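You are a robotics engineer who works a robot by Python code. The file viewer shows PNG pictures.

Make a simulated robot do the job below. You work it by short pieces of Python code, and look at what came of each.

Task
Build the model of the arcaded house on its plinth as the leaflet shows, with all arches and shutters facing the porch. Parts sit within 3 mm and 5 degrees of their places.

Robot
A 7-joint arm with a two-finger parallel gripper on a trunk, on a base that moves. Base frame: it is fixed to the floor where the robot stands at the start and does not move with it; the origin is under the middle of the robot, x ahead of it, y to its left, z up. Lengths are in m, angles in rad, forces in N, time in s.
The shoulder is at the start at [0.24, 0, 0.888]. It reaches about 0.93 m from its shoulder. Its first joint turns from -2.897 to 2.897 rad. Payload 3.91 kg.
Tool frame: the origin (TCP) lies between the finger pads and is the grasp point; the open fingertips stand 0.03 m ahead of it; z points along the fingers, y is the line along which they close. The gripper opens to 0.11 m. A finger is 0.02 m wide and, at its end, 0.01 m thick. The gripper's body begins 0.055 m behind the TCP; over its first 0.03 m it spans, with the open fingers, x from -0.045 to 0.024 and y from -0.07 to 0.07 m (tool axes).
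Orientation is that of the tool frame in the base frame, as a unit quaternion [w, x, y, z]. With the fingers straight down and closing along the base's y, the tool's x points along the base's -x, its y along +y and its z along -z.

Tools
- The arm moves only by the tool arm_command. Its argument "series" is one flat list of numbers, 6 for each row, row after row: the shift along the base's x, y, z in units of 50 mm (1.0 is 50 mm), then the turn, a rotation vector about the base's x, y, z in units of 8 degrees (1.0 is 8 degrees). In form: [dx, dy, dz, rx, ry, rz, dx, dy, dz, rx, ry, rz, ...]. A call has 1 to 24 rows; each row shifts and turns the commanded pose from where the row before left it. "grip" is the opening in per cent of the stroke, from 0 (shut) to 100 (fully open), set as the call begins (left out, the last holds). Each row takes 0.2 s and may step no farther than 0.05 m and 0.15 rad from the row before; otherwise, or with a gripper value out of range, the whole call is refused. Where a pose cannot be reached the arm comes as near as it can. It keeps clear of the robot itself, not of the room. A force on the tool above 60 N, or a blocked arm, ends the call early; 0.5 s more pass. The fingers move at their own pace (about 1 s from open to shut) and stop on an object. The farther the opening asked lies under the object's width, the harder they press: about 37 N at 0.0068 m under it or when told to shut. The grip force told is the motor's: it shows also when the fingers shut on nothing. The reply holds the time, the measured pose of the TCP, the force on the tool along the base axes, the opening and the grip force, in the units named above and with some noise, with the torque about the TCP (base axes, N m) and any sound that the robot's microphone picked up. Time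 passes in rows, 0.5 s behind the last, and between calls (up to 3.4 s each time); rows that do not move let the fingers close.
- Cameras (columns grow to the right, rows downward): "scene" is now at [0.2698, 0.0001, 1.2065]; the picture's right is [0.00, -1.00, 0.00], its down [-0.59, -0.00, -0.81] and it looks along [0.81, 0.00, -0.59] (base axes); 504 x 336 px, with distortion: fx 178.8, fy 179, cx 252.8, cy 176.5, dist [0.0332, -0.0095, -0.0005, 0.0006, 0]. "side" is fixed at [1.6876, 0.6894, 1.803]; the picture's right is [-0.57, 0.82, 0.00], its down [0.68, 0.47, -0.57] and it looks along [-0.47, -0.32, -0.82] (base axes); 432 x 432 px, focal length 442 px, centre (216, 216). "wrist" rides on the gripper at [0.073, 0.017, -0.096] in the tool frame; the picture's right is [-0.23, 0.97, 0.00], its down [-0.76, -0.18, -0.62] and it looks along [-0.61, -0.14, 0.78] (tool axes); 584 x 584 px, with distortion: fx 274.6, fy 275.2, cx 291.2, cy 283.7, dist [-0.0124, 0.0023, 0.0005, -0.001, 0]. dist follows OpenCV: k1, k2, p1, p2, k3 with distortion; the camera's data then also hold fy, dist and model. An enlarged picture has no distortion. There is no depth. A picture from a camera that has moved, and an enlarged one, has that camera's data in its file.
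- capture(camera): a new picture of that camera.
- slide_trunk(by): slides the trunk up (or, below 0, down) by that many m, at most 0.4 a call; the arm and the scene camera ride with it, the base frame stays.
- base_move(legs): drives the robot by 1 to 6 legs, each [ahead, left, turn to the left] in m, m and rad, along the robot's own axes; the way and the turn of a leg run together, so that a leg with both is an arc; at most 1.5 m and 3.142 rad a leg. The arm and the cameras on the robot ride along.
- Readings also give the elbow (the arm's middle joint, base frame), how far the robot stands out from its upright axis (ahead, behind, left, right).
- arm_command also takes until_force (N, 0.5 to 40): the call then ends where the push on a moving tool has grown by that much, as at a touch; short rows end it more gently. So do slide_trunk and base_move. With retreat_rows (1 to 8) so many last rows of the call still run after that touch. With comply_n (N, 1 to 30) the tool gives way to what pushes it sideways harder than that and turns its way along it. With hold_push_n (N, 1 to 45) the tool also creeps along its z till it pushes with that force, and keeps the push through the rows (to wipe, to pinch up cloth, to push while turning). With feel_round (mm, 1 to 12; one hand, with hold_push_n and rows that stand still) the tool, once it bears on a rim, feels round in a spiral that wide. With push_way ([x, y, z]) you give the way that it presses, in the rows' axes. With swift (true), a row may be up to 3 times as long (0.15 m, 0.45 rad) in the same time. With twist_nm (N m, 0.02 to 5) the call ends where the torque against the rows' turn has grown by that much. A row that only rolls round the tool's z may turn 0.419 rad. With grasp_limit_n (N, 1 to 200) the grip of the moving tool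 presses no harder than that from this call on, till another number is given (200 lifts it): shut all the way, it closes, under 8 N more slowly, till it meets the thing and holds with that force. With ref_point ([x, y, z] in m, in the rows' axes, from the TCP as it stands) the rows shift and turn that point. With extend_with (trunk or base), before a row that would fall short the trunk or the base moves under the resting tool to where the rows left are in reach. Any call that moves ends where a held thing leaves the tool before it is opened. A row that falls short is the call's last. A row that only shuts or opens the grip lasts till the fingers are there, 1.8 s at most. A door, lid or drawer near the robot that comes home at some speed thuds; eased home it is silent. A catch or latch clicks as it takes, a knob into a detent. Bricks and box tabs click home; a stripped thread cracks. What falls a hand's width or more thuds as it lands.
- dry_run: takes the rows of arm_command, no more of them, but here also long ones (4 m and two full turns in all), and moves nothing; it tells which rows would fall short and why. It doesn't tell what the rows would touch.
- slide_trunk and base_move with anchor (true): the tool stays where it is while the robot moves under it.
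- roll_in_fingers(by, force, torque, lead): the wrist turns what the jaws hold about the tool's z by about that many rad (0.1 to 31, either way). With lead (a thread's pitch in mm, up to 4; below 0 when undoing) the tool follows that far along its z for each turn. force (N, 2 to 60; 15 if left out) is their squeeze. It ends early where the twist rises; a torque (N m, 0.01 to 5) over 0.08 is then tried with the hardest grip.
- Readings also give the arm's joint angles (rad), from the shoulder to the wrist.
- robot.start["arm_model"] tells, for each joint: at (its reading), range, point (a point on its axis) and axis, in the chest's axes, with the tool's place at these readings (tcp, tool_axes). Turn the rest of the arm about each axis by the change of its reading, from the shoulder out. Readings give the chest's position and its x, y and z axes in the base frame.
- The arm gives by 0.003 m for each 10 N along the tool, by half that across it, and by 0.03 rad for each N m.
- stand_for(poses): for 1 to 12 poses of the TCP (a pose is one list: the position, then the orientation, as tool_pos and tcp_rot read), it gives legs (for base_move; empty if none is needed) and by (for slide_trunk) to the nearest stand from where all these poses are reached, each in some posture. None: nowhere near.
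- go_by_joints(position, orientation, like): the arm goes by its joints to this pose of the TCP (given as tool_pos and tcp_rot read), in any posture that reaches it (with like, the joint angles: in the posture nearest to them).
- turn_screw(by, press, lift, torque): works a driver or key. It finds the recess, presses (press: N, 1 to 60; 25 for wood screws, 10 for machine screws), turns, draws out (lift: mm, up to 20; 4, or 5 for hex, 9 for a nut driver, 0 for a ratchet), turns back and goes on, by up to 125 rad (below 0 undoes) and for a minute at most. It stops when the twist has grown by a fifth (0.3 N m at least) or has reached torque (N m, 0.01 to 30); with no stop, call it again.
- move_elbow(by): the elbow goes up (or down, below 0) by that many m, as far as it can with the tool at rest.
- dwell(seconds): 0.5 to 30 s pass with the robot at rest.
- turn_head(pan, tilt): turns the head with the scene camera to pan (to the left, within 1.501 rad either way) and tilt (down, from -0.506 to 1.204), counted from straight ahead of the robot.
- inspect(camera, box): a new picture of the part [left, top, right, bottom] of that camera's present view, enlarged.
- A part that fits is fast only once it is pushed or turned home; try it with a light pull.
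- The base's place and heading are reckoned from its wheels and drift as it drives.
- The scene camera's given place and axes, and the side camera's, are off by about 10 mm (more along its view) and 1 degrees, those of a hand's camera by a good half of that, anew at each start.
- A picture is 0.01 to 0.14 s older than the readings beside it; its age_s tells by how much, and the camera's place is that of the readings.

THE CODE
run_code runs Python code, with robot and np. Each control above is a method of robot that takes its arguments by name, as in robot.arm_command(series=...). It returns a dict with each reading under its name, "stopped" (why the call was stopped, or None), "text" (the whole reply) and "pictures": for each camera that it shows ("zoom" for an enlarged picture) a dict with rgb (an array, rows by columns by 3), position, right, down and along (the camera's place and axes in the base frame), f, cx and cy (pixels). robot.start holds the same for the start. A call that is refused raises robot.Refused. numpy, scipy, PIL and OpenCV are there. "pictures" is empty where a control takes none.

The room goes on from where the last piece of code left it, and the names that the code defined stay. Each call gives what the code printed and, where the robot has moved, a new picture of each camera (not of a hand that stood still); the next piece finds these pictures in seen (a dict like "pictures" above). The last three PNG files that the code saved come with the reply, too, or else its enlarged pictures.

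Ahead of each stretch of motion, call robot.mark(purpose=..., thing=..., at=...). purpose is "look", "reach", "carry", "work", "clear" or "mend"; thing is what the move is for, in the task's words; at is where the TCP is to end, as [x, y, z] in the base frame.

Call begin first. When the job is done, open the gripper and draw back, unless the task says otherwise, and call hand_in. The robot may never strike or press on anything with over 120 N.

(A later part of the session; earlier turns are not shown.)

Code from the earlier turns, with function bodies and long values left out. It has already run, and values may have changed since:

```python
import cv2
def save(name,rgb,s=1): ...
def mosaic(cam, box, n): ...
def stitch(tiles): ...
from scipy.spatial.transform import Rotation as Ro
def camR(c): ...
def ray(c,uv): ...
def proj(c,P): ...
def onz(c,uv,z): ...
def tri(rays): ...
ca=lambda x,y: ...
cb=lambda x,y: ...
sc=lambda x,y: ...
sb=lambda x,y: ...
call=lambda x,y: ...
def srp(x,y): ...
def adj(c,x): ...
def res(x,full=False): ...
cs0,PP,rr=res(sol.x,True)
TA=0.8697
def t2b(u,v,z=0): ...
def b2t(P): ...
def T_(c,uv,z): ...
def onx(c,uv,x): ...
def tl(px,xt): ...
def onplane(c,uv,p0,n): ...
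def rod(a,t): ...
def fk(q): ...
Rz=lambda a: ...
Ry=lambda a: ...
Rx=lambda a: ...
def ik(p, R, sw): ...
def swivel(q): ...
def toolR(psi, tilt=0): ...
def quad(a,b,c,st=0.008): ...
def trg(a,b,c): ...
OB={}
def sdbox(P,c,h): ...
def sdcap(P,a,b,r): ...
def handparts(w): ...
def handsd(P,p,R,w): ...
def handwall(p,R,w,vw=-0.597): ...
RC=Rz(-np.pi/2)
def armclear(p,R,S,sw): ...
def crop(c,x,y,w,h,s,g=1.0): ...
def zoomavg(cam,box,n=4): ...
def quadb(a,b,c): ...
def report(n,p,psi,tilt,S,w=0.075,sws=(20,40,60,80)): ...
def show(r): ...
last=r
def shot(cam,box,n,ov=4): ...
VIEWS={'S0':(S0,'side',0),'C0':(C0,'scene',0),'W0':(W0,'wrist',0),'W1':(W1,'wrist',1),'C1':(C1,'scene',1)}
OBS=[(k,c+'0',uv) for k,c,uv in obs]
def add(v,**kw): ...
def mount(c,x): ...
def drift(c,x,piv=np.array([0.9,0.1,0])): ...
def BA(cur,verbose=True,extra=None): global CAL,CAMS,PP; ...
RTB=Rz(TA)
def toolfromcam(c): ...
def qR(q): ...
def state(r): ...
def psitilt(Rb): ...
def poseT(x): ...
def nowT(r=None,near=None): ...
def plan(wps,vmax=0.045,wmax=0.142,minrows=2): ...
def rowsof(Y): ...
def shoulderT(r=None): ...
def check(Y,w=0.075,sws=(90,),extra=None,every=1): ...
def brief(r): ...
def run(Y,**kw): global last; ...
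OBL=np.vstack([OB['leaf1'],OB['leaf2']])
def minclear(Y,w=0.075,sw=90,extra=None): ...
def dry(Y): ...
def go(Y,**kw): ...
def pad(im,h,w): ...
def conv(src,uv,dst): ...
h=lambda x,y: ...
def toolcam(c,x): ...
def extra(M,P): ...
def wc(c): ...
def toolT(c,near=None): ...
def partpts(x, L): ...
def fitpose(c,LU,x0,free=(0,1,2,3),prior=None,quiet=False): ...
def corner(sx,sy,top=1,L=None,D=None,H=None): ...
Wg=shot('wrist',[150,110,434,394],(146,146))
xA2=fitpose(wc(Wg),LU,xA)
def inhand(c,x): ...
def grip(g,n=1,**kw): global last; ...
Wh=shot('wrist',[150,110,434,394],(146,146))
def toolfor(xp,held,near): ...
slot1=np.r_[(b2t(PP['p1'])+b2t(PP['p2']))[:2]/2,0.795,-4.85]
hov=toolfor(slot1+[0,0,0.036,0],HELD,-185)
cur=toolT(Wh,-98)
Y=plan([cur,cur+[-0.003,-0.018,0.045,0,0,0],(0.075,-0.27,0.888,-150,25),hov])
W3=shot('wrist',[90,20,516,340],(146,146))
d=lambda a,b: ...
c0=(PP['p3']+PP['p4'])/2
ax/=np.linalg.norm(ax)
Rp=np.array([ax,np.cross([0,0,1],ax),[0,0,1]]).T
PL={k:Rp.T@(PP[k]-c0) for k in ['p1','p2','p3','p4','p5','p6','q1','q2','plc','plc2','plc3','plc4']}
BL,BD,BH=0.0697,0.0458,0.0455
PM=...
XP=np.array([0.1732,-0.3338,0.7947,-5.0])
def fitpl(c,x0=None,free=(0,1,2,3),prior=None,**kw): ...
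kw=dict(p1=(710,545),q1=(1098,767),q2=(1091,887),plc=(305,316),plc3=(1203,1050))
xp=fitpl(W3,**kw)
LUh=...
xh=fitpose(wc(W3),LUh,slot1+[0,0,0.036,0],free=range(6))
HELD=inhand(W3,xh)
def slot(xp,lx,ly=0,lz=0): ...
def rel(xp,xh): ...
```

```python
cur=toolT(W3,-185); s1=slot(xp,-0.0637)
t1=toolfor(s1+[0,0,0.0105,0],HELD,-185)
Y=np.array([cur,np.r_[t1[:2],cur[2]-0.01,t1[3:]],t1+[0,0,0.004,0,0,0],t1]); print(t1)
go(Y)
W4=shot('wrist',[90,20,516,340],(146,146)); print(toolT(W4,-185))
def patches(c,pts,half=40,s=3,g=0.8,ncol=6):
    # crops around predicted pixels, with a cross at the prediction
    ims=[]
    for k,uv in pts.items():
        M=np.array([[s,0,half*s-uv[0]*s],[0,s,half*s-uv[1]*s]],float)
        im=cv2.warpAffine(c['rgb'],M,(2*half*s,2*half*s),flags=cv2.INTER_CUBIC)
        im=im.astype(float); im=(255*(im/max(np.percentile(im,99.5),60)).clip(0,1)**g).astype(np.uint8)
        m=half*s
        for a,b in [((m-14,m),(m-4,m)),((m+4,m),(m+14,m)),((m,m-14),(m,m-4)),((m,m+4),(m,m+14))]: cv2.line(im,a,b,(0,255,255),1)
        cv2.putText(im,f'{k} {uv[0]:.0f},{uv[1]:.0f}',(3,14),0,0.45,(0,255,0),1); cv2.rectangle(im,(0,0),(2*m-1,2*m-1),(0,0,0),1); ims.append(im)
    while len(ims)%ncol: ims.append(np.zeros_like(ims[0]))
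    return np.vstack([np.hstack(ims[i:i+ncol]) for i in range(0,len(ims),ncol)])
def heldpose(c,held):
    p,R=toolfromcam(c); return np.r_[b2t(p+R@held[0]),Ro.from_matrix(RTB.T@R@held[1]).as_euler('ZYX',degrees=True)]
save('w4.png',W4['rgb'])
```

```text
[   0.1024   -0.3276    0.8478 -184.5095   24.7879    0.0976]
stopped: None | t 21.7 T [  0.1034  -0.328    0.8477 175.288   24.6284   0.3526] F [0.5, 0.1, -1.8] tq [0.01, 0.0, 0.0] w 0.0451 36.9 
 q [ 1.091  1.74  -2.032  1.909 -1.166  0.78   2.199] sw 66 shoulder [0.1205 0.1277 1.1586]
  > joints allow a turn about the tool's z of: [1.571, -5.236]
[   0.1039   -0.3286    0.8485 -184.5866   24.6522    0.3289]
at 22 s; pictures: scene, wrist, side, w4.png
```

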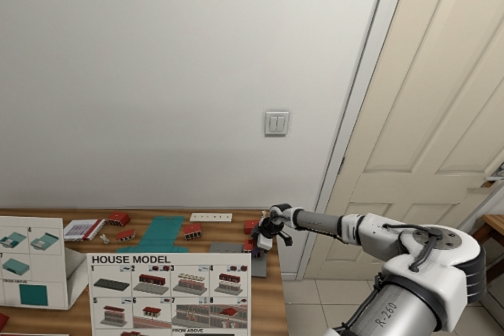

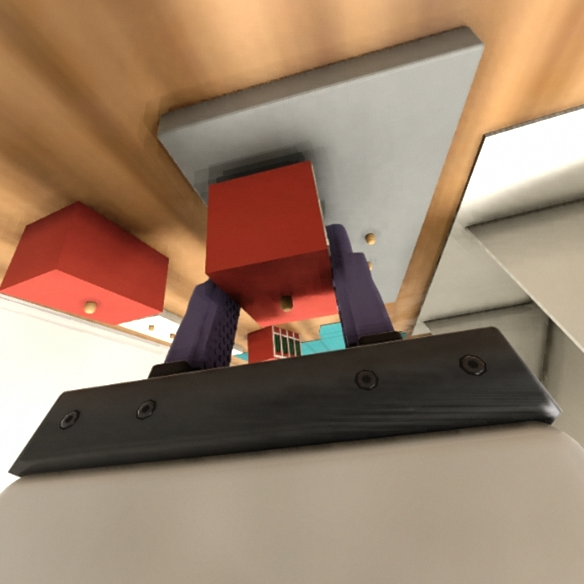

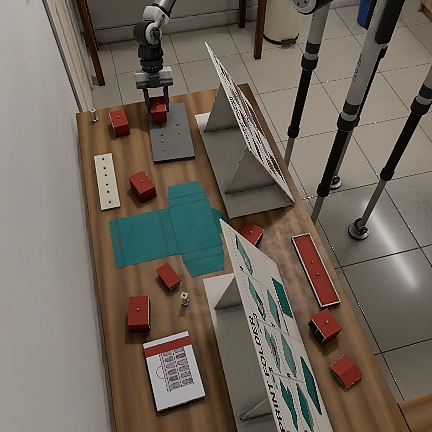

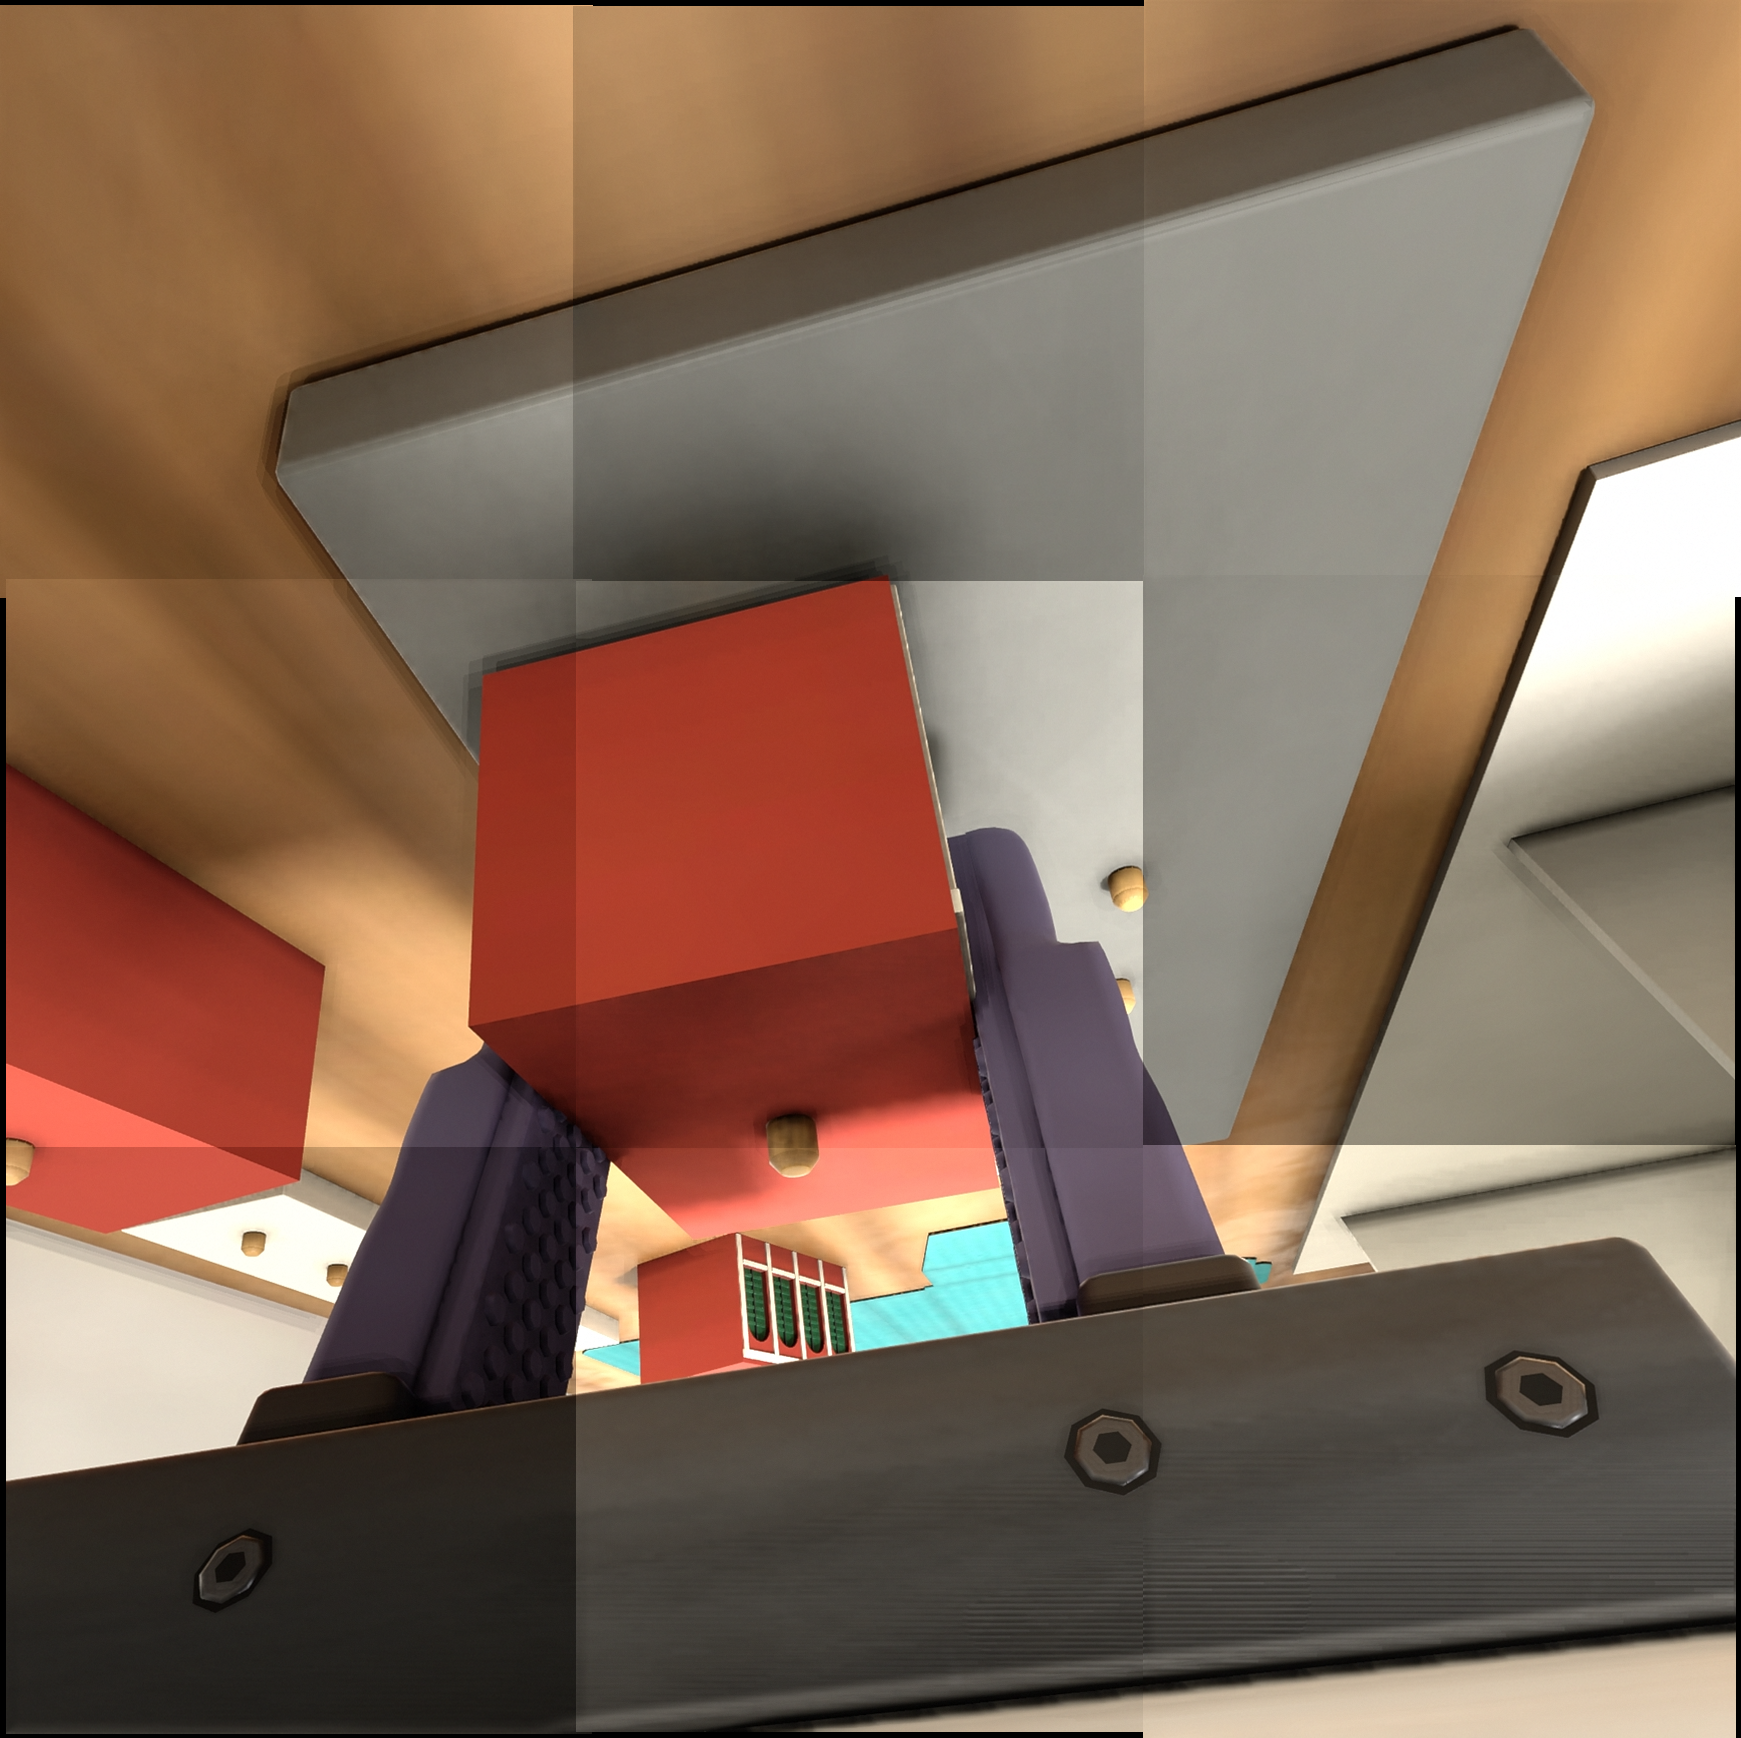

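```python
kw=dict(q1=(1129,888),plc=(276,476),plc4=(1594,103),plc3=(1228,1138))
xp=fitpl(W4,**kw); xh=heldpose(W4,HELD); print('rel',rel(xp,xh))
W4b=shot('wrist',[90,20,516,340],(146,146)); print(toolT(W4b,-185))
save('p.png',patches(W4b,kw,ncol=4))
```

```text
fit [ 0.1738 -0.3352  0.7954 -4.9133  0.      0.    ] res [-0.8  1.9  0.5 -0.8 -0.3 -0.2  1.1 -0.2]
rel [-63.1616   0.4176   9.9522  -0.1578   0.134   -0.211 ]
[   0.1039   -0.3286    0.8485 -184.5866   24.6522    0.3289]
at 22 s; pictures: p.png
```

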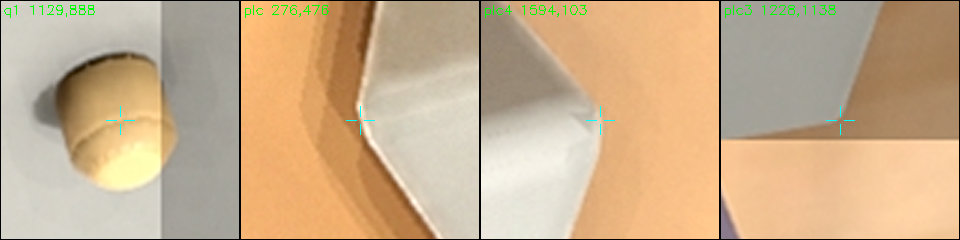

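```python
def insert(c,xp,xh,target,depth,force=12,step=0.0025,yawfix=True):
    # target: wanted part pose (u,v,z,yaw); moves relative to the tool pose of picture c
    cur=toolT(c); d=np.r_[target[:2]-xh[:2],0,0,0,0]
    dy=(target[3]-xh[3]+180)%360-180 if yawfix else 0
    off=np.r_[xh[:2]-cur[:2],0]; d[:3]+=off-Rz(np.radians(dy))@off; d[3]=dy
    n=int(np.ceil(depth/step)); Y=[cur]+[cur+d+[0,0,-depth*(i+1)/n,0,0,0] for i in range(n)]
    z0=last['tool_pos'][2]; r=run(np.array(Y),until_force=force); print('sank mm',round((z0-r['tool_pos'][2])*1e3,1)); return r
insert(W4,xp,xh,slot(xp,-0.0637),0.016)
W5=shot('wrist',[90,20,516,340],(146,146)); print(toolT(W5,-185))
save('w5.png',W5['rgb'],0.7)
```

```text
stopped: stopped in row 7: the force on the tool changed by as much as was asked; the commanded pose now lies on the row's line, as far along as the tool got | t 23.8 T [  0.1028  -0.3289   0.8391 175.1099  24.8702   0.0332] F [0.7, -0.1, 0.4] tq [0.01, 0.01, 0.01] w 0.0451 37.1 
 q [ 1.084  1.723 -2.047  1.892 -1.171  0.775  2.187] sw 66 shoulder [0.1205 0.1279 1.1585]
  > joints allow a turn about the tool's z of: [1.571, -5.236]
  > stopped in row 7: the force on the tool changed by as much as was asked; the commanded pose now lies on the row's line, as far along as the tool got
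sank mm 8.6
[   0.1028   -0.3275    0.8385 -184.6224   24.8482    0.1573]
at 24 s; pictures: scene, wrist, side, w5.png
```

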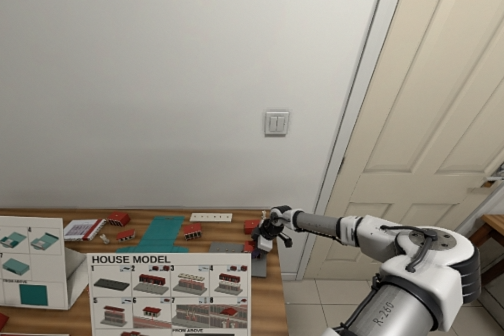

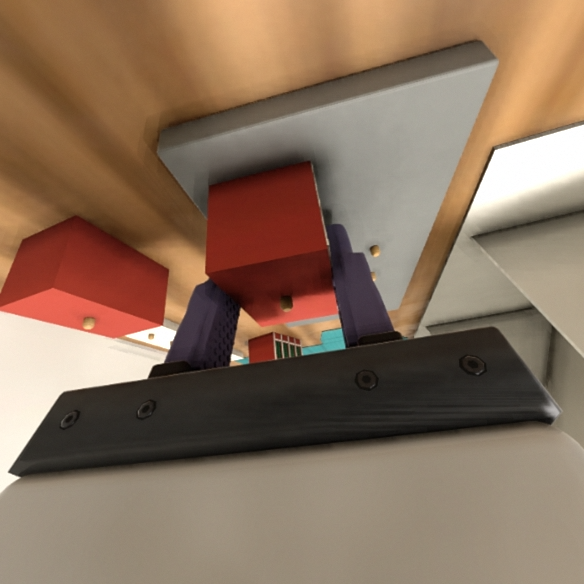

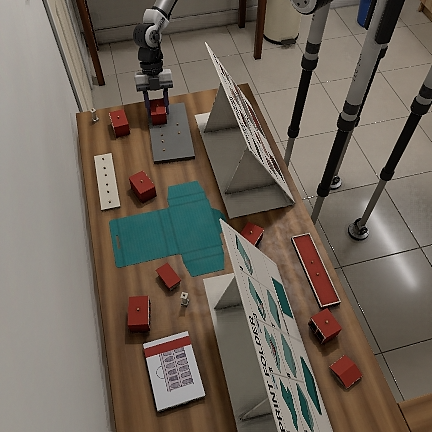

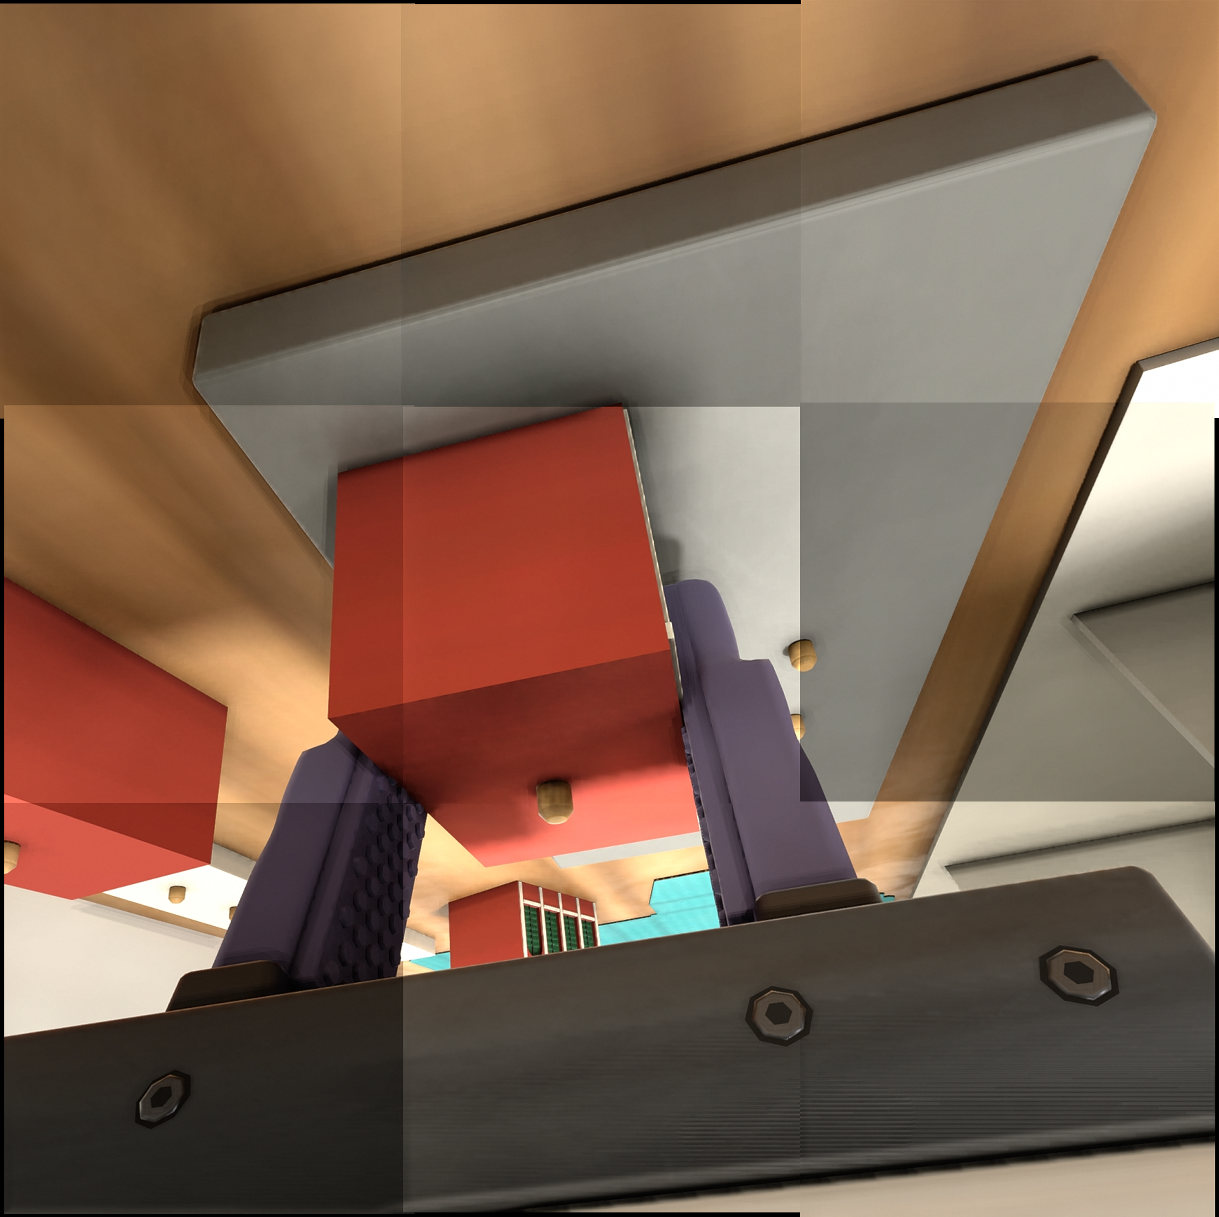

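```python
k7=lambda x,y:(x/0.7,y/0.7)
kw=dict(q1=k7(803,655),plc=k7(193,381),plc4=k7(1157,116),plc3=k7(868,817))
xp=fitpl(W5,**kw); xh=heldpose(W5,HELD); print('rel',rel(xp,xh))
pts=dict(kw); pts.update({f'h{i}':u for i,(l,u) in enumerate(LUh)})
save('p.png',patches(W5,pts,ncol=5))
Sx=shot('side',[122,80,194,152],(72,72)); save('sx.png',Sx['rgb'],2)
```

```text
fit [ 0.1735 -0.3331  0.7951 -4.8908  0.      0.    ] res [-0.5  1.3  0.4 -0.6 -0.3 -0.2  0.8  0.4]
rel [-63.7302  -0.4832   0.2755  -0.1441  -0.0608  -0.0537]
at 24 s; pictures: p.png, sx.png
```

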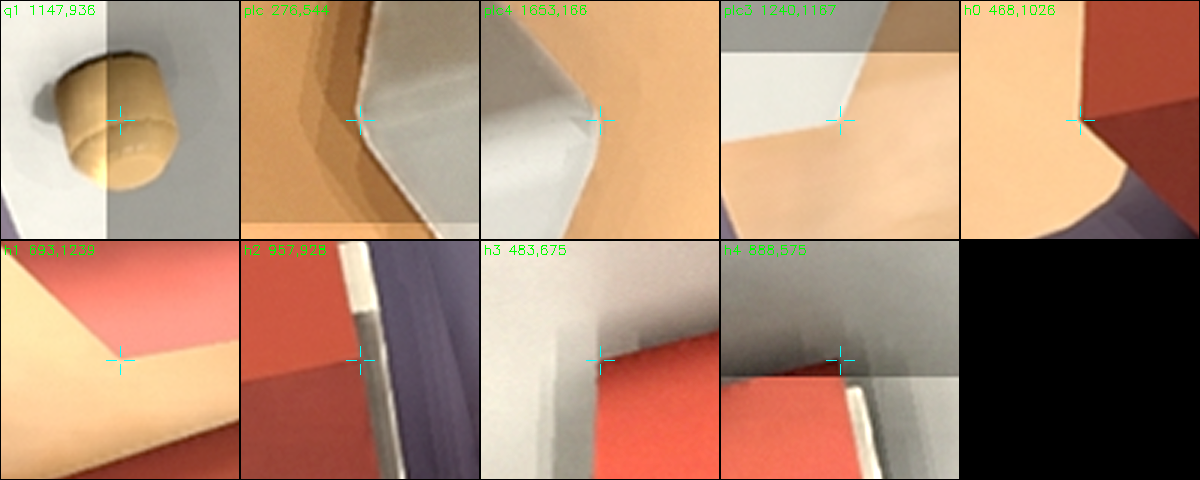

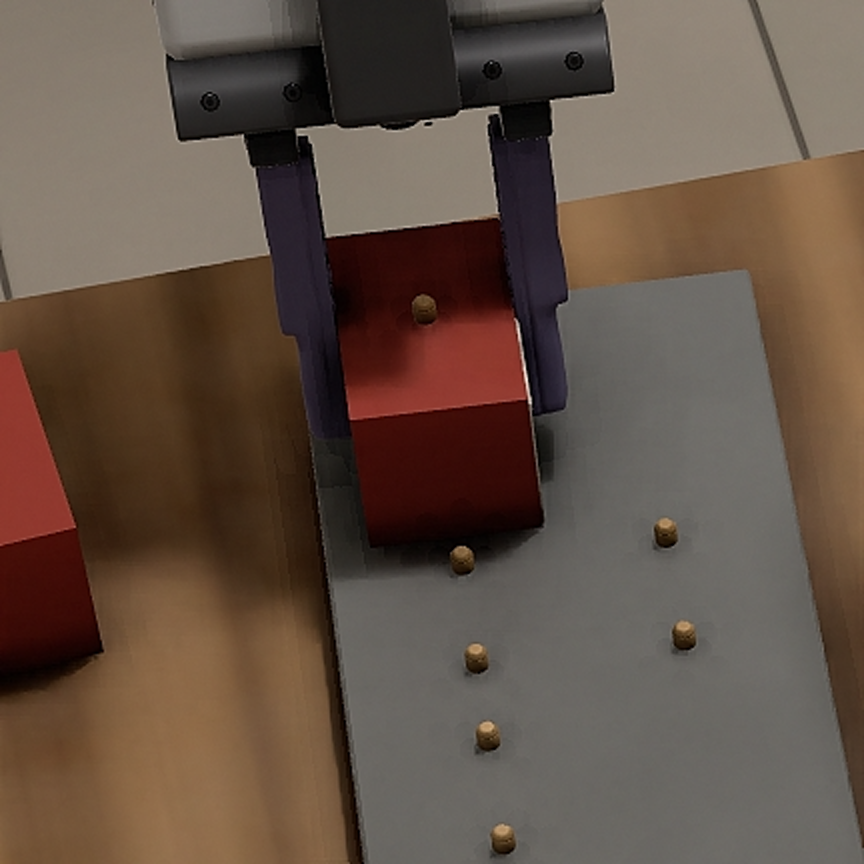

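```python
def chestframe(r=None):
    r=r or last; return np.array(r['chest position']),np.array(r['chest axes']).T
def simq(q,Y,cf=None,Wt=np.ones(7),sub=4):
    cp,cR=cf or chestframe(); q=np.array(q,float); out=[q.copy()]
    p0,R0,_,_=fk(q); pa,Ra=poseT(Y[0]); off=p0-cR.T@(pa-cp)
    for a,b in zip(Y[:-1],Y[1:]):
        for k in range(1,sub+1):
            p,R=poseT(a+(b-a)*k/sub); p=cR.T@(p-cp)+off; R=cR.T@R
            for it in range(2):
                pc,Rc,P,A=fk(q); J=np.vstack([np.cross(A,pc-P).T,A.T])*Wt
                e=np.r_[p-pc,Ro.from_matrix(R@Rc.T).as_rotvec()]
                q=q+Wt*(J.T@np.linalg.solve(J@J.T+1e-6*np.eye(6),e))
        out.append(q.copy())
    return np.array(out)
Ya=plan([[0.0353,-0.1822,1.2963,90.5,0.1,0],(0.034,-0.195,1.25,72,0.5),(0.022,-0.247,1.04,-68,18),(0.0579,-0.1842,0.9,-98,25)],wmax=0.149)
qq=simq([1.391,1.998,-0.845,1.916,-0.853,2.014,-2.283],Ya)[-1]; print(qq,np.degrees(swivel(qq)),'real [1.192 1.796 -1.908 2.135 -1.171 1.405 0.944] 69')
Yb=plan([[0.0566,-0.1832,0.9,-98.1,24.8],[0.0671,-0.153,0.8215,-98.55,25]])
qq=simq([1.192,1.796,-1.908,2.135,-1.171,1.405,0.944],Yb)[-1]; print(qq,np.degrees(swivel(qq)),'real [1.168 1.695 -2.068 2.168 -1.34 1.293 1.016] 69')
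c=np.array([0.0681,-0.1539,0.8225,-98.5,24.9,0.1]);Yc=plan([c,c+[-0.003,-0.018,0.045,0,0,0],(0.075,-0.27,0.888,-150,25),(0.1033,-0.3278,0.8738,-184.685,24.87)])
qq=simq([1.168,1.695,-2.068,2.168,-1.342,1.292,1.016],Yc)[-1]; print(qq,np.degrees(swivel(qq)),'real [1.101 1.777 -1.993 1.916 -1.103 0.817 2.175] 66')
Sa=CAMS['S0']
Ecs=[sb(861,49),sb(951,96),sb(892,190)]
NL=0.0547
xE=fitpose(Sa,[(corner(-1,-1,L=NL),sb(861,49)),(corner(-1,1,L=NL),sb(951,96)),((0,0,BH+0.0033),sb(875,114))],(0.617,-0.18,0.7785,-48),free=(0,1,3))
print(T_(Sa,sb(892,190),0.824))
for k in ['L0','L1','L2','Lb','foot','N','D','C','B','col1','col2','r1','r2','s1','s6']: print(k,b2t(PP[k]))
```

```text
[ 0.9844  2.1531 -2.2112  2.1308 -0.8694  1.0684  0.7193] 42.831119427863 real [1.192 1.796 -1.908 2.135 -1.171 1.405 0.944] 69
[ 1.1623  1.6873 -2.0825  2.1636 -1.3514  1.2855  1.0167] 69.09726243083432 real [1.168 1.695 -2.068 2.168 -1.34 1.293 1.016] 69
[ 1.1055  1.7924 -1.9862  1.9248 -1.0985  0.8156  2.1845] 65.59861132821113 real [1.101 1.777 -1.993 1.916 -1.103 0.817 2.175] 66
fit [  0.6202  -0.1821   0.7785 -47.4862   0.       0.    ] res [-0.8 -0.2  1.   0.5 -0.2 -0.4]
[ 0.6563 -0.1857  0.824 ]
L0 [ 0.1165 -0.1735  1.0434]
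L1 [ 0.535  -0.1727  1.0432]
L2 [ 0.6954 -0.2885  1.0431]
Lb [ 0.1246 -0.0293  0.7726]
foot [ 0.1161 -0.2138  0.782 ]
N [ 0.893  -0.0885  0.8271]
D [ 0.7527 -0.497   0.8274]
C [ 0.3806 -0.4264  0.8272]
B [ 0.1123 -0.4534  0.8274]
col1 [ 0.0553 -0.5273  0.8271]
col2 [ 0.7435 -0.3866  0.8268]
r1 [ 0.725  -0.0495  0.7916]
r2 [ 0.7607 -0.0495  0.7916]
s1 [ 0.2378 -0.523   0.7924]
s6 [ 0.401  -0.5242  0.7923]
at 24 s; pictures: none, as the robot has not moved
```

```python
def handparts(w):
    f=w/2
    return [((0,f+.005,.02),(.01,.005,.01)),((0,-f-.005,.02),(.01,.005,.01)),((0,f+.008,-.03),(.012,.008,.04)),((0,-f-.008,-.03),(.012,.008,.04)),((0,0,-.07),(.024,.059,.015)),((-.025,0,-.083),(.02,.02,.028)),((0,0,-.1),(.029,.058,.016)),((.086,.02,-.112),(.021,.019,.026)),((.05,.01,-.125),(.03,.015,.012))]
def side_q2(p,R,S,side,q2m=1.9):
    for sw in range(5,100,3):
        q=ik(RC.T@(p-S),RC.T@R,np.radians(side*sw))
        if q is None: return None
        if q[1]<=q2m: return side*sw
tasks=[('E',(.620,-.182,.822),-47,0),('E',(.620,-.182,.822),133,0),('D',(.753,-.497,.822),-10,0),('pl2',(.173,-.334,.838),-5,0),('pl3',(.237,-.339,.838),-5,0),('slab',(.319,-.524,.811),0,0),('B',(.112,-.453,.822),185,0),('up1',(.11,-.328,.894),-5,0),('C',(.381,-.426,.822),19,0),('N',(.893,-.088,.822),14,0),('roof',(.743,-.05,.811),0,0),('tur',(.674,-.411,.812),21,0),('col2',(.7435,-.387,.845),-100,0),('col1',(.055,-.527,.845),-45,0),('plc',(.159,-.278,.86),-95,0),('plc2',(.197,-.281,.86),-95,0),('porch',(.995,-.077,.811),-70,0)]
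for us in (0.35,0.45,0.55):
    S=np.array([us,0.125,1.16]);print('us',us)
    for n,p,psi,t in tasks:
        p=np.array(p);R=toolR(psi,t);s=f'{n:6s}{psi:5d} hand {handsd(OBL,p,R,0.065).min()*1e3:4.0f} d {np.linalg.norm(p-.205*R[:,2]-S):.3f}'
        for side in (1,-1):
            sw=side_q2(p,R,S,side)
            if sw is None: s+=' | --';continue
            q,c=armclear(p,R,S,sw); s+=f' | sw {sw:3d} arm {c*1e3:4.0f} q1 {q[0]:5.2f} q3 {q[2]:5.2f} q7 {q[6]:5.2f}'
        print(s)
```

```text
us 0.35
E       -47 hand   15 d 0.430 | sw  56 arm   -7 q1  0.12 q3 -2.17 q7  1.10 | sw -56 arm   33 q1 -1.56 q3  2.17 q7 -1.16
E       133 hand   10 d 0.430 | sw  56 arm   -7 q1  0.12 q3 -2.17 q7 -2.04 | sw -56 arm   33 q1 -1.56 q3  2.17 q7  1.99
D       -10 hand  132 d 0.753 | -- | --
pl2      -5 hand   93 d 0.506 | sw  53 arm   51 q1  1.08 q3 -2.18 q7 -0.96 | sw -53 arm   94 q1 -0.35 q3  2.18 q7 -2.75
pl3      -5 hand  102 d 0.492 | sw  53 arm   62 q1  0.98 q3 -2.18 q7 -0.79 | sw -53 arm   93 q1 -0.50 q3  2.18 q7 -2.65
slab      0 hand  292 d 0.666 | sw   5 arm  102 q1  0.09 q3 -3.05 q7 -1.56 | sw  -5 arm  102 q1  0.00 q3  3.05 q7 -1.67
B       185 hand  216 d 0.639 | sw  26 arm  109 q1  0.65 q3 -2.67 q7  1.42 | sw -26 arm  116 q1  0.13 q3  2.67 q7  0.76
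up1      -5 hand  100 d 0.516 | sw  59 arm   76 q1  1.25 q3 -2.03 q7 -1.13 | sw -59 arm  109 q1 -0.28 q3  2.03 q7 -2.81
C        19 hand  190 d 0.568 | sw  44 arm  120 q1  0.48 q3 -2.35 q7 -1.16 | sw -44 arm  113 q1 -0.59 q3  2.35 q7 -2.54
N        14 hand   11 d 0.598 | sw  38 arm  115 q1 -0.77 q3 -2.46 q7 -0.06 | sw -38 arm  115 q1 -1.63 q3  2.46 q7 -1.17
roof      0 hand   44 d 0.454 | sw  53 arm   82 q1 -0.38 q3 -2.22 q7  0.66 | sw -53 arm  143 q1 -1.93 q3  2.22 q7 -1.50
tur      21 hand   72 d 0.642 | sw  17 arm   54 q1 -0.37 q3 -2.84 q7 -1.17 | sw -17 arm   30 q1 -0.71 q3  2.84 q7 -1.62
col2   -100 hand   43 d 0.655 | sw  23 arm   29 q1 -0.44 q3 -2.72 q7  1.08 | sw -23 arm   16 q1 -0.87 q3  2.72 q7  0.58
col1    -45 hand  300 d 0.724 | -- | --
plc     -95 hand   48 d 0.456 | sw  59 arm   26 q1  1.29 q3 -2.06 q7  0.65 | sw -59 arm   53 q1 -0.41 q3  2.06 q7 -1.36
plc2    -95 hand   51 d 0.444 | sw  59 arm   31 q1  1.23 q3 -2.06 q7  0.76 | sw -59 arm   55 q1 -0.51 q3  2.06 q7 -1.31
porch   -70 hand   12 d 0.691 | sw   5 arm  119 q1 -1.23 q3 -3.05 q7  0.96 | sw  -5 arm  119 q1 -1.30 q3  3.05 q7  0.88
us 0.45
E       -47 hand   15 d 0.375 | sw  56 arm   -9 q1  0.40 q3 -2.18 q7  1.03 | sw -56 arm   33 q1 -1.41 q3  2.18 q7 -1.52
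E       133 hand   10 d 0.375 | sw  56 arm   -9 q1  0.40 q3 -2.18 q7 -2.11 | sw -56 arm   33 q1 -1.41 q3  2.18 q7  1.62
D       -10 hand  132 d 0.705 | sw   5 arm   48 q1 -0.43 q3 -3.06 q7 -0.91 | sw  -5 arm   44 q1 -0.48 q3  3.06 q7 -0.98
pl2      -5 hand   93 d 0.549 | sw  50 arm   44 q1  1.16 q3 -2.24 q7 -1.26 | sw -50 arm   97 q1 -0.08 q3  2.24 q7 -2.79
pl3      -5 hand  102 d 0.524 | sw  53 arm   49 q1  1.12 q3 -2.19 q7 -1.07 | sw -53 arm   99 q1 -0.26 q3  2.19 q7 -2.76
slab      0 hand  292 d 0.678 | sw   5 arm   92 q1  0.24 q3 -3.05 q7 -1.72 | sw  -5 arm   91 q1  0.16 q3  3.05 q7 -1.82
B       185 hand  216 d 0.683 | sw   5 arm   93 q1  0.57 q3 -3.05 q7  1.00 | sw  -5 arm   95 q1  0.49 q3  3.05 q7  0.91
up1      -5 hand  100 d 0.570 | sw  56 arm   67 q1  1.29 q3 -2.09 q7 -1.43 | sw -56 arm  110 q1 -0.00 q3  2.09 q7 -2.83
C        19 hand  190 d 0.571 | sw  44 arm  107 q1  0.65 q3 -2.35 q7 -1.35 | sw -44 arm  123 q1 -0.40 q3  2.35 q7 -2.71
N        14 hand   11 d 0.509 | sw  50 arm  115 q1 -0.45 q3 -2.25 q7  0.20 | sw -50 arm  115 q1 -1.80 q3  2.25 q7 -1.58
roof      0 hand   44 d 0.370 | sw  56 arm   83 q1 -0.13 q3 -2.21 q7  0.78 | sw -56 arm  143 q1 -1.94 q3  2.21 q7 -1.85
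tur      21 hand   72 d 0.598 | sw  38 arm   62 q1  0.03 q3 -2.46 q7 -0.98 | sw -38 arm   12 q1 -0.82 q3  2.46 q7 -2.10
col2   -100 hand   43 d 0.600 | sw  44 arm   35 q1 -0.04 q3 -2.34 q7  1.28 | sw -44 arm   11 q1 -1.00 q3  2.34 q7  0.11
col1    -45 hand  300 d 0.770 | -- | --
plc     -95 hand   48 d 0.506 | sw  56 arm   22 q1  1.37 q3 -2.11 q7  0.34 | sw -56 arm   53 q1 -0.12 q3  2.11 q7 -1.42
plc2    -95 hand   51 d 0.488 | sw  56 arm   26 q1  1.33 q3 -2.11 q7  0.46 | sw -56 arm   56 q1 -0.22 q3  2.11 q7 -1.40
porch   -70 hand   12 d 0.599 | sw  38 arm  119 q1 -0.79 q3 -2.46 q7  1.43 | sw -38 arm  119 q1 -1.64 q3  2.46 q7  0.31
us 0.55
E       -47 hand   15 d 0.342 | sw  59 arm  -17 q1  0.75 q3 -2.17 q7  0.83 | sw -59 arm   33 q1 -1.20 q3  2.17 q7 -1.89
E       133 hand   10 d 0.342 | sw  59 arm  -17 q1  0.75 q3 -2.17 q7 -2.31 | sw -59 arm   33 q1 -1.20 q3  2.17 q7  1.25
D       -10 hand  132 d 0.668 | sw   5 arm   74 q1 -0.27 q3 -3.05 q7 -1.03 | sw  -5 arm   71 q1 -0.36 q3  3.05 q7 -1.13
pl2      -5 hand   93 d 0.605 | sw  41 arm   45 q1  1.14 q3 -2.40 q7 -1.62 | sw -41 arm   93 q1  0.24 q3  2.40 q7 -2.72
pl3      -5 hand  102 d 0.572 | sw  47 arm   46 q1  1.15 q3 -2.29 q7 -1.39 | sw -47 arm  100 q1  0.04 q3  2.29 q7 -2.76
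slab      0 hand  292 d 0.704 | sw   5 arm   58 q1  0.37 q3 -3.06 q7 -1.88 | sw  -5 arm   57 q1  0.31 q3  3.06 q7 -1.95
B       185 hand  216 d 0.737 | -- | --
up1      -5 hand  100 d 0.634 | sw  47 arm   69 q1  1.22 q3 -2.27 q7 -1.77 | sw -47 arm  107 q1  0.32 q3  2.27 q7 -2.74
C        19 hand  190 d 0.591 | sw  41 arm   97 q1  0.76 q3 -2.40 q7 -1.60 | sw -41 arm  122 q1 -0.17 q3  2.40 q7 -2.80
N        14 hand   11 d 0.425 | sw  56 arm  103 q1 -0.17 q3 -2.17 q7  0.34 | sw -56 arm  115 q1 -1.86 q3  2.17 q7 -1.94
roof      0 hand   44 d 0.298 | sw  56 arm   81 q1  0.14 q3 -2.27 q7  0.80 | sw -56 arm  143 q1 -1.81 q3  2.27 q7 -2.28
tur      21 hand   72 d 0.568 | sw  44 arm   61 q1  0.30 q3 -2.36 q7 -1.01 | sw -44 arm   15 q1 -0.76 q3  2.36 q7 -2.41
col2   -100 hand   43 d 0.558 | sw  50 arm   35 q1  0.25 q3 -2.23 q7  1.27 | sw -50 arm   13 q1 -0.97 q3  2.23 q7 -0.20
col1    -45 hand  300 d 0.826 | -- | --
plc     -95 hand   48 d 0.569 | sw  50 arm   22 q1  1.36 q3 -2.22 q7  0.01 | sw -50 arm   53 q1  0.18 q3  2.22 q7 -1.37
plc2    -95 hand   51 d 0.546 | sw  53 arm   23 q1  1.37 q3 -2.17 q7  0.14 | sw -53 arm   56 q1  0.06 q3  2.17 q7 -1.40
porch   -70 hand   12 d 0.509 | sw  50 arm  119 q1 -0.47 q3 -2.26 q7  1.70 | sw -50 arm  119 q1 -1.82 q3  2.26 q7 -0.11
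at 24 s; pictures: none, as the robot has not moved
```

```python
OB['leaf1']=np.vstack([quadb((0.115,-0.024,0.779),(0.536,-0.024,0.779),(0.115,-0.176,1.045))]+[trg((u,-0.03,0.78),(u,-0.205,0.78),(u,-0.146,0.975)) for u in(0.198,0.45)])
OB['leaf2']=np.vstack([quadb((0.694,-0.138,0.779),(1.117,-0.138,0.779),(0.694,-0.29,1.045))]+[trg((u,-0.143,0.78),(u,-0.323,0.78),(u,-0.26,0.975)) for u in(0.778,1.032)])
OBL=np.vstack([OB['leaf1'],OB['leaf2']])
for S in (np.array([0.47,0.118,1.16]),np.array([0.6,0.118,1.16])):
  print(S)
  for psi,sg in ((-47.5,1),(132.5,-1)):
    for t in (0,8,12,16,20,25):
        p=np.array([.620,-.182,.821])+0.013*np.tan(np.radians(t))*np.array([.676,-.737,0]);R=toolR(psi,sg*t)
        print(psi,t,'hand',[round(handsd(OB[k],p,R,0.06).min()*1e3) for k in('leaf1','leaf2')],'arm',[round(armclear(p,R,S,sw)[1]*1e3) for sw in (40,48,56,66)])
```

```text
[0.47  0.118 1.16 ]
-47.5 0 hand [30, 15] arm [9, 1, -7, -18]
-47.5 8 hand [55, 14] arm [30, 22, 14, 3]
-47.5 12 hand [69, 14] arm [19, 19, 19, 13]
-47.5 16 hand [82, -2] arm [3, 3, 3, 3]
-47.5 20 hand [96, -17] arm [-12, -12, -12, -12]
-47.5 25 hand [106, -36] arm [-31, -31, -31, -31]
132.5 0 hand [12, 29] arm [9, 1, -7, -18]
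132.5 8 hand [24, 18] arm [30, 22, 14, 3]
132.5 12 hand [30, 12] arm [19, 19, 19, 13]
132.5 16 hand [36, -2] arm [3, 3, 3, 3]
132.5 20 hand [43, -17] arm [-12, -12, -12, -12]
132.5 25 hand [52, -36] arm [-31, -31, -31, -31]
[0.6   0.118 1.16 ]
-47.5 0 hand [30, 15] arm [6, -3, -12, -24]
-47.5 8 hand [55, 14] arm [26, 16, 4, -12]
-47.5 12 hand [69, 14] arm [19, 19, 13, -4]
-47.5 16 hand [82, -2] arm [3, 3, 3, 3]
-47.5 20 hand [96, -17] arm [-12, -12, -12, -12]
-47.5 25 hand [106, -36] arm [-31, -31, -31, -31]
132.5 0 hand [12, 29] arm [6, -3, -12, -24]
132.5 8 hand [24, 18] arm [26, 16, 4, -12]
132.5 12 hand [30, 12] arm [19, 19, 13, -4]
132.5 16 hand [36, -2] arm [3, 3, 3, 3]
132.5 20 hand [43, -17] arm [-12, -12, -12, -12]
132.5 25 hand [52, -36] arm [-31, -31, -31, -31]
at 24 s; pictures: none, as the robot has not moved
```

```python
cur=nowT(near=-185)
Y=plan([cur,cur+[-0.008,0,0.055,0,0,0],(0.115,-0.335,0.97,-110,14),(0.13,-0.34,1.0,-50,8)])
print(len(Y),minclear(Y,0.065,66),dry(Y))
qq=simq(last['joint angles'],Y); print(qq[-1],np.degrees(swivel(qq[-1])))
robot.mark(purpose='clear',thing='first arcade block',at=poseT(Y[-1])[0].tolist())
grip(58)
go(Y)
```

```text
20 [103. 124. 122.] every row is in reach
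[ 0.8733  1.8445 -1.6657  1.8452 -1.2954  1.5443  0.2455] 74.26212489038879
stopped: None | t 24.5 T [  0.1027  -0.3287   0.8388 175.0878  24.8047   0.1367] F [-0.4, 0.2, -0.1] tq [0.0, 0.0, -0.03] w 0.0635 0.0 
 q [ 1.084  1.723 -2.047  1.892 -1.171  0.773  2.187] sw 66 shoulder [0.1204 0.128  1.1586]
  > mean force: [0.13, 0.19, 0.91]
  > joints allow a turn about the tool's z of: [1.571, -5.236]
stopped: None | t 28.8 T [  0.128   -0.3389   1.0002 -49.9534   7.7957  -0.1232] F [-0.2, -0.8, 0.6] tq [-0.01, 0.0, -0.02] w 0.0635 0.0 
 q [ 0.876  1.854 -1.669  1.85  -1.292  1.538  0.243] sw 74 shoulder [0.1197 0.1265 1.157 ]
  > joints allow a turn about the tool's z of: [2.793, -3.142]
at 29 s; pictures: scene, wrist, side
```

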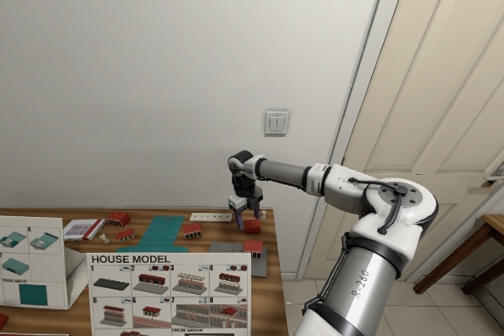

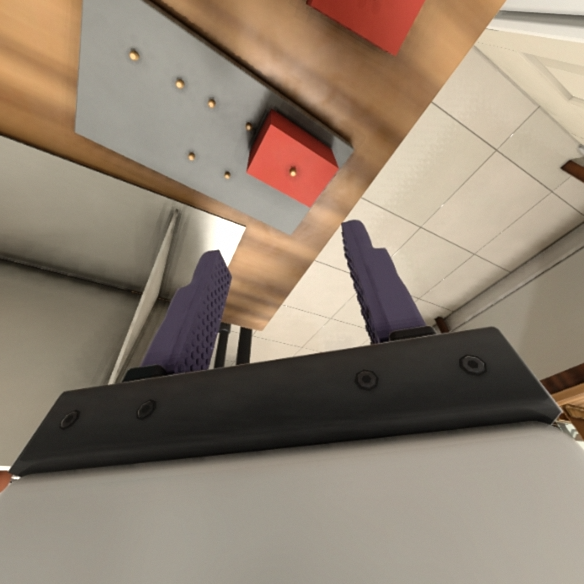

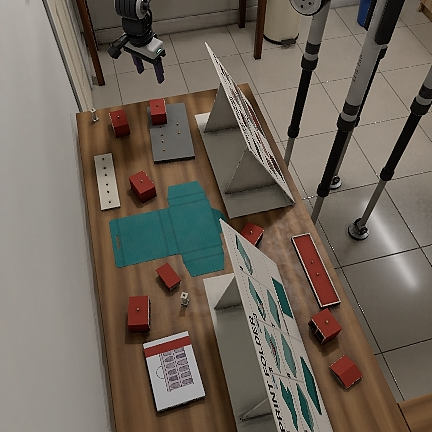

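```python
W6=shot('wrist',[70,0,400,260],(146,146)); save('w6.png',W6['rgb'])
robot.mark(purpose='reach',thing='door block',at=t2b(0.621,-0.183,0.821).tolist())
last=robot.base_move(legs=[[0.012,0.35,0.0]]); brief(last); print(last['robot x, y, heading'],b2t(last['robot x, y, heading'][:2]),last['stands out'])
W7=shot('wrist',[20,0,446,284],(146,146)); save('w7.png',W7['rgb'],0.8)
C3=shot('scene',[84,195,420,336],(84,56)); save('c3.png',C3['rgb'],0.8)
```

```text
stopped: None | t 32.4 T [  0.4851  -0.3505   0.999  -49.8456   7.6815  -0.2307] F [0.4, -0.3, 0.0] tq [-0.01, -0.02, -0.01] w 0.0635 0.1 
 q [ 0.876  1.854 -1.669  1.852 -1.292  1.536  0.244] sw 74 shoulder [0.4742 0.1146 1.1568]
[0.6336, 0.6559, -0.691] [0.4702 0.3575] [0.81, 0.34, 0.34, 0.34]
at 32 s; pictures: scene, wrist, side, w6.png, w7.png, c3.png
```

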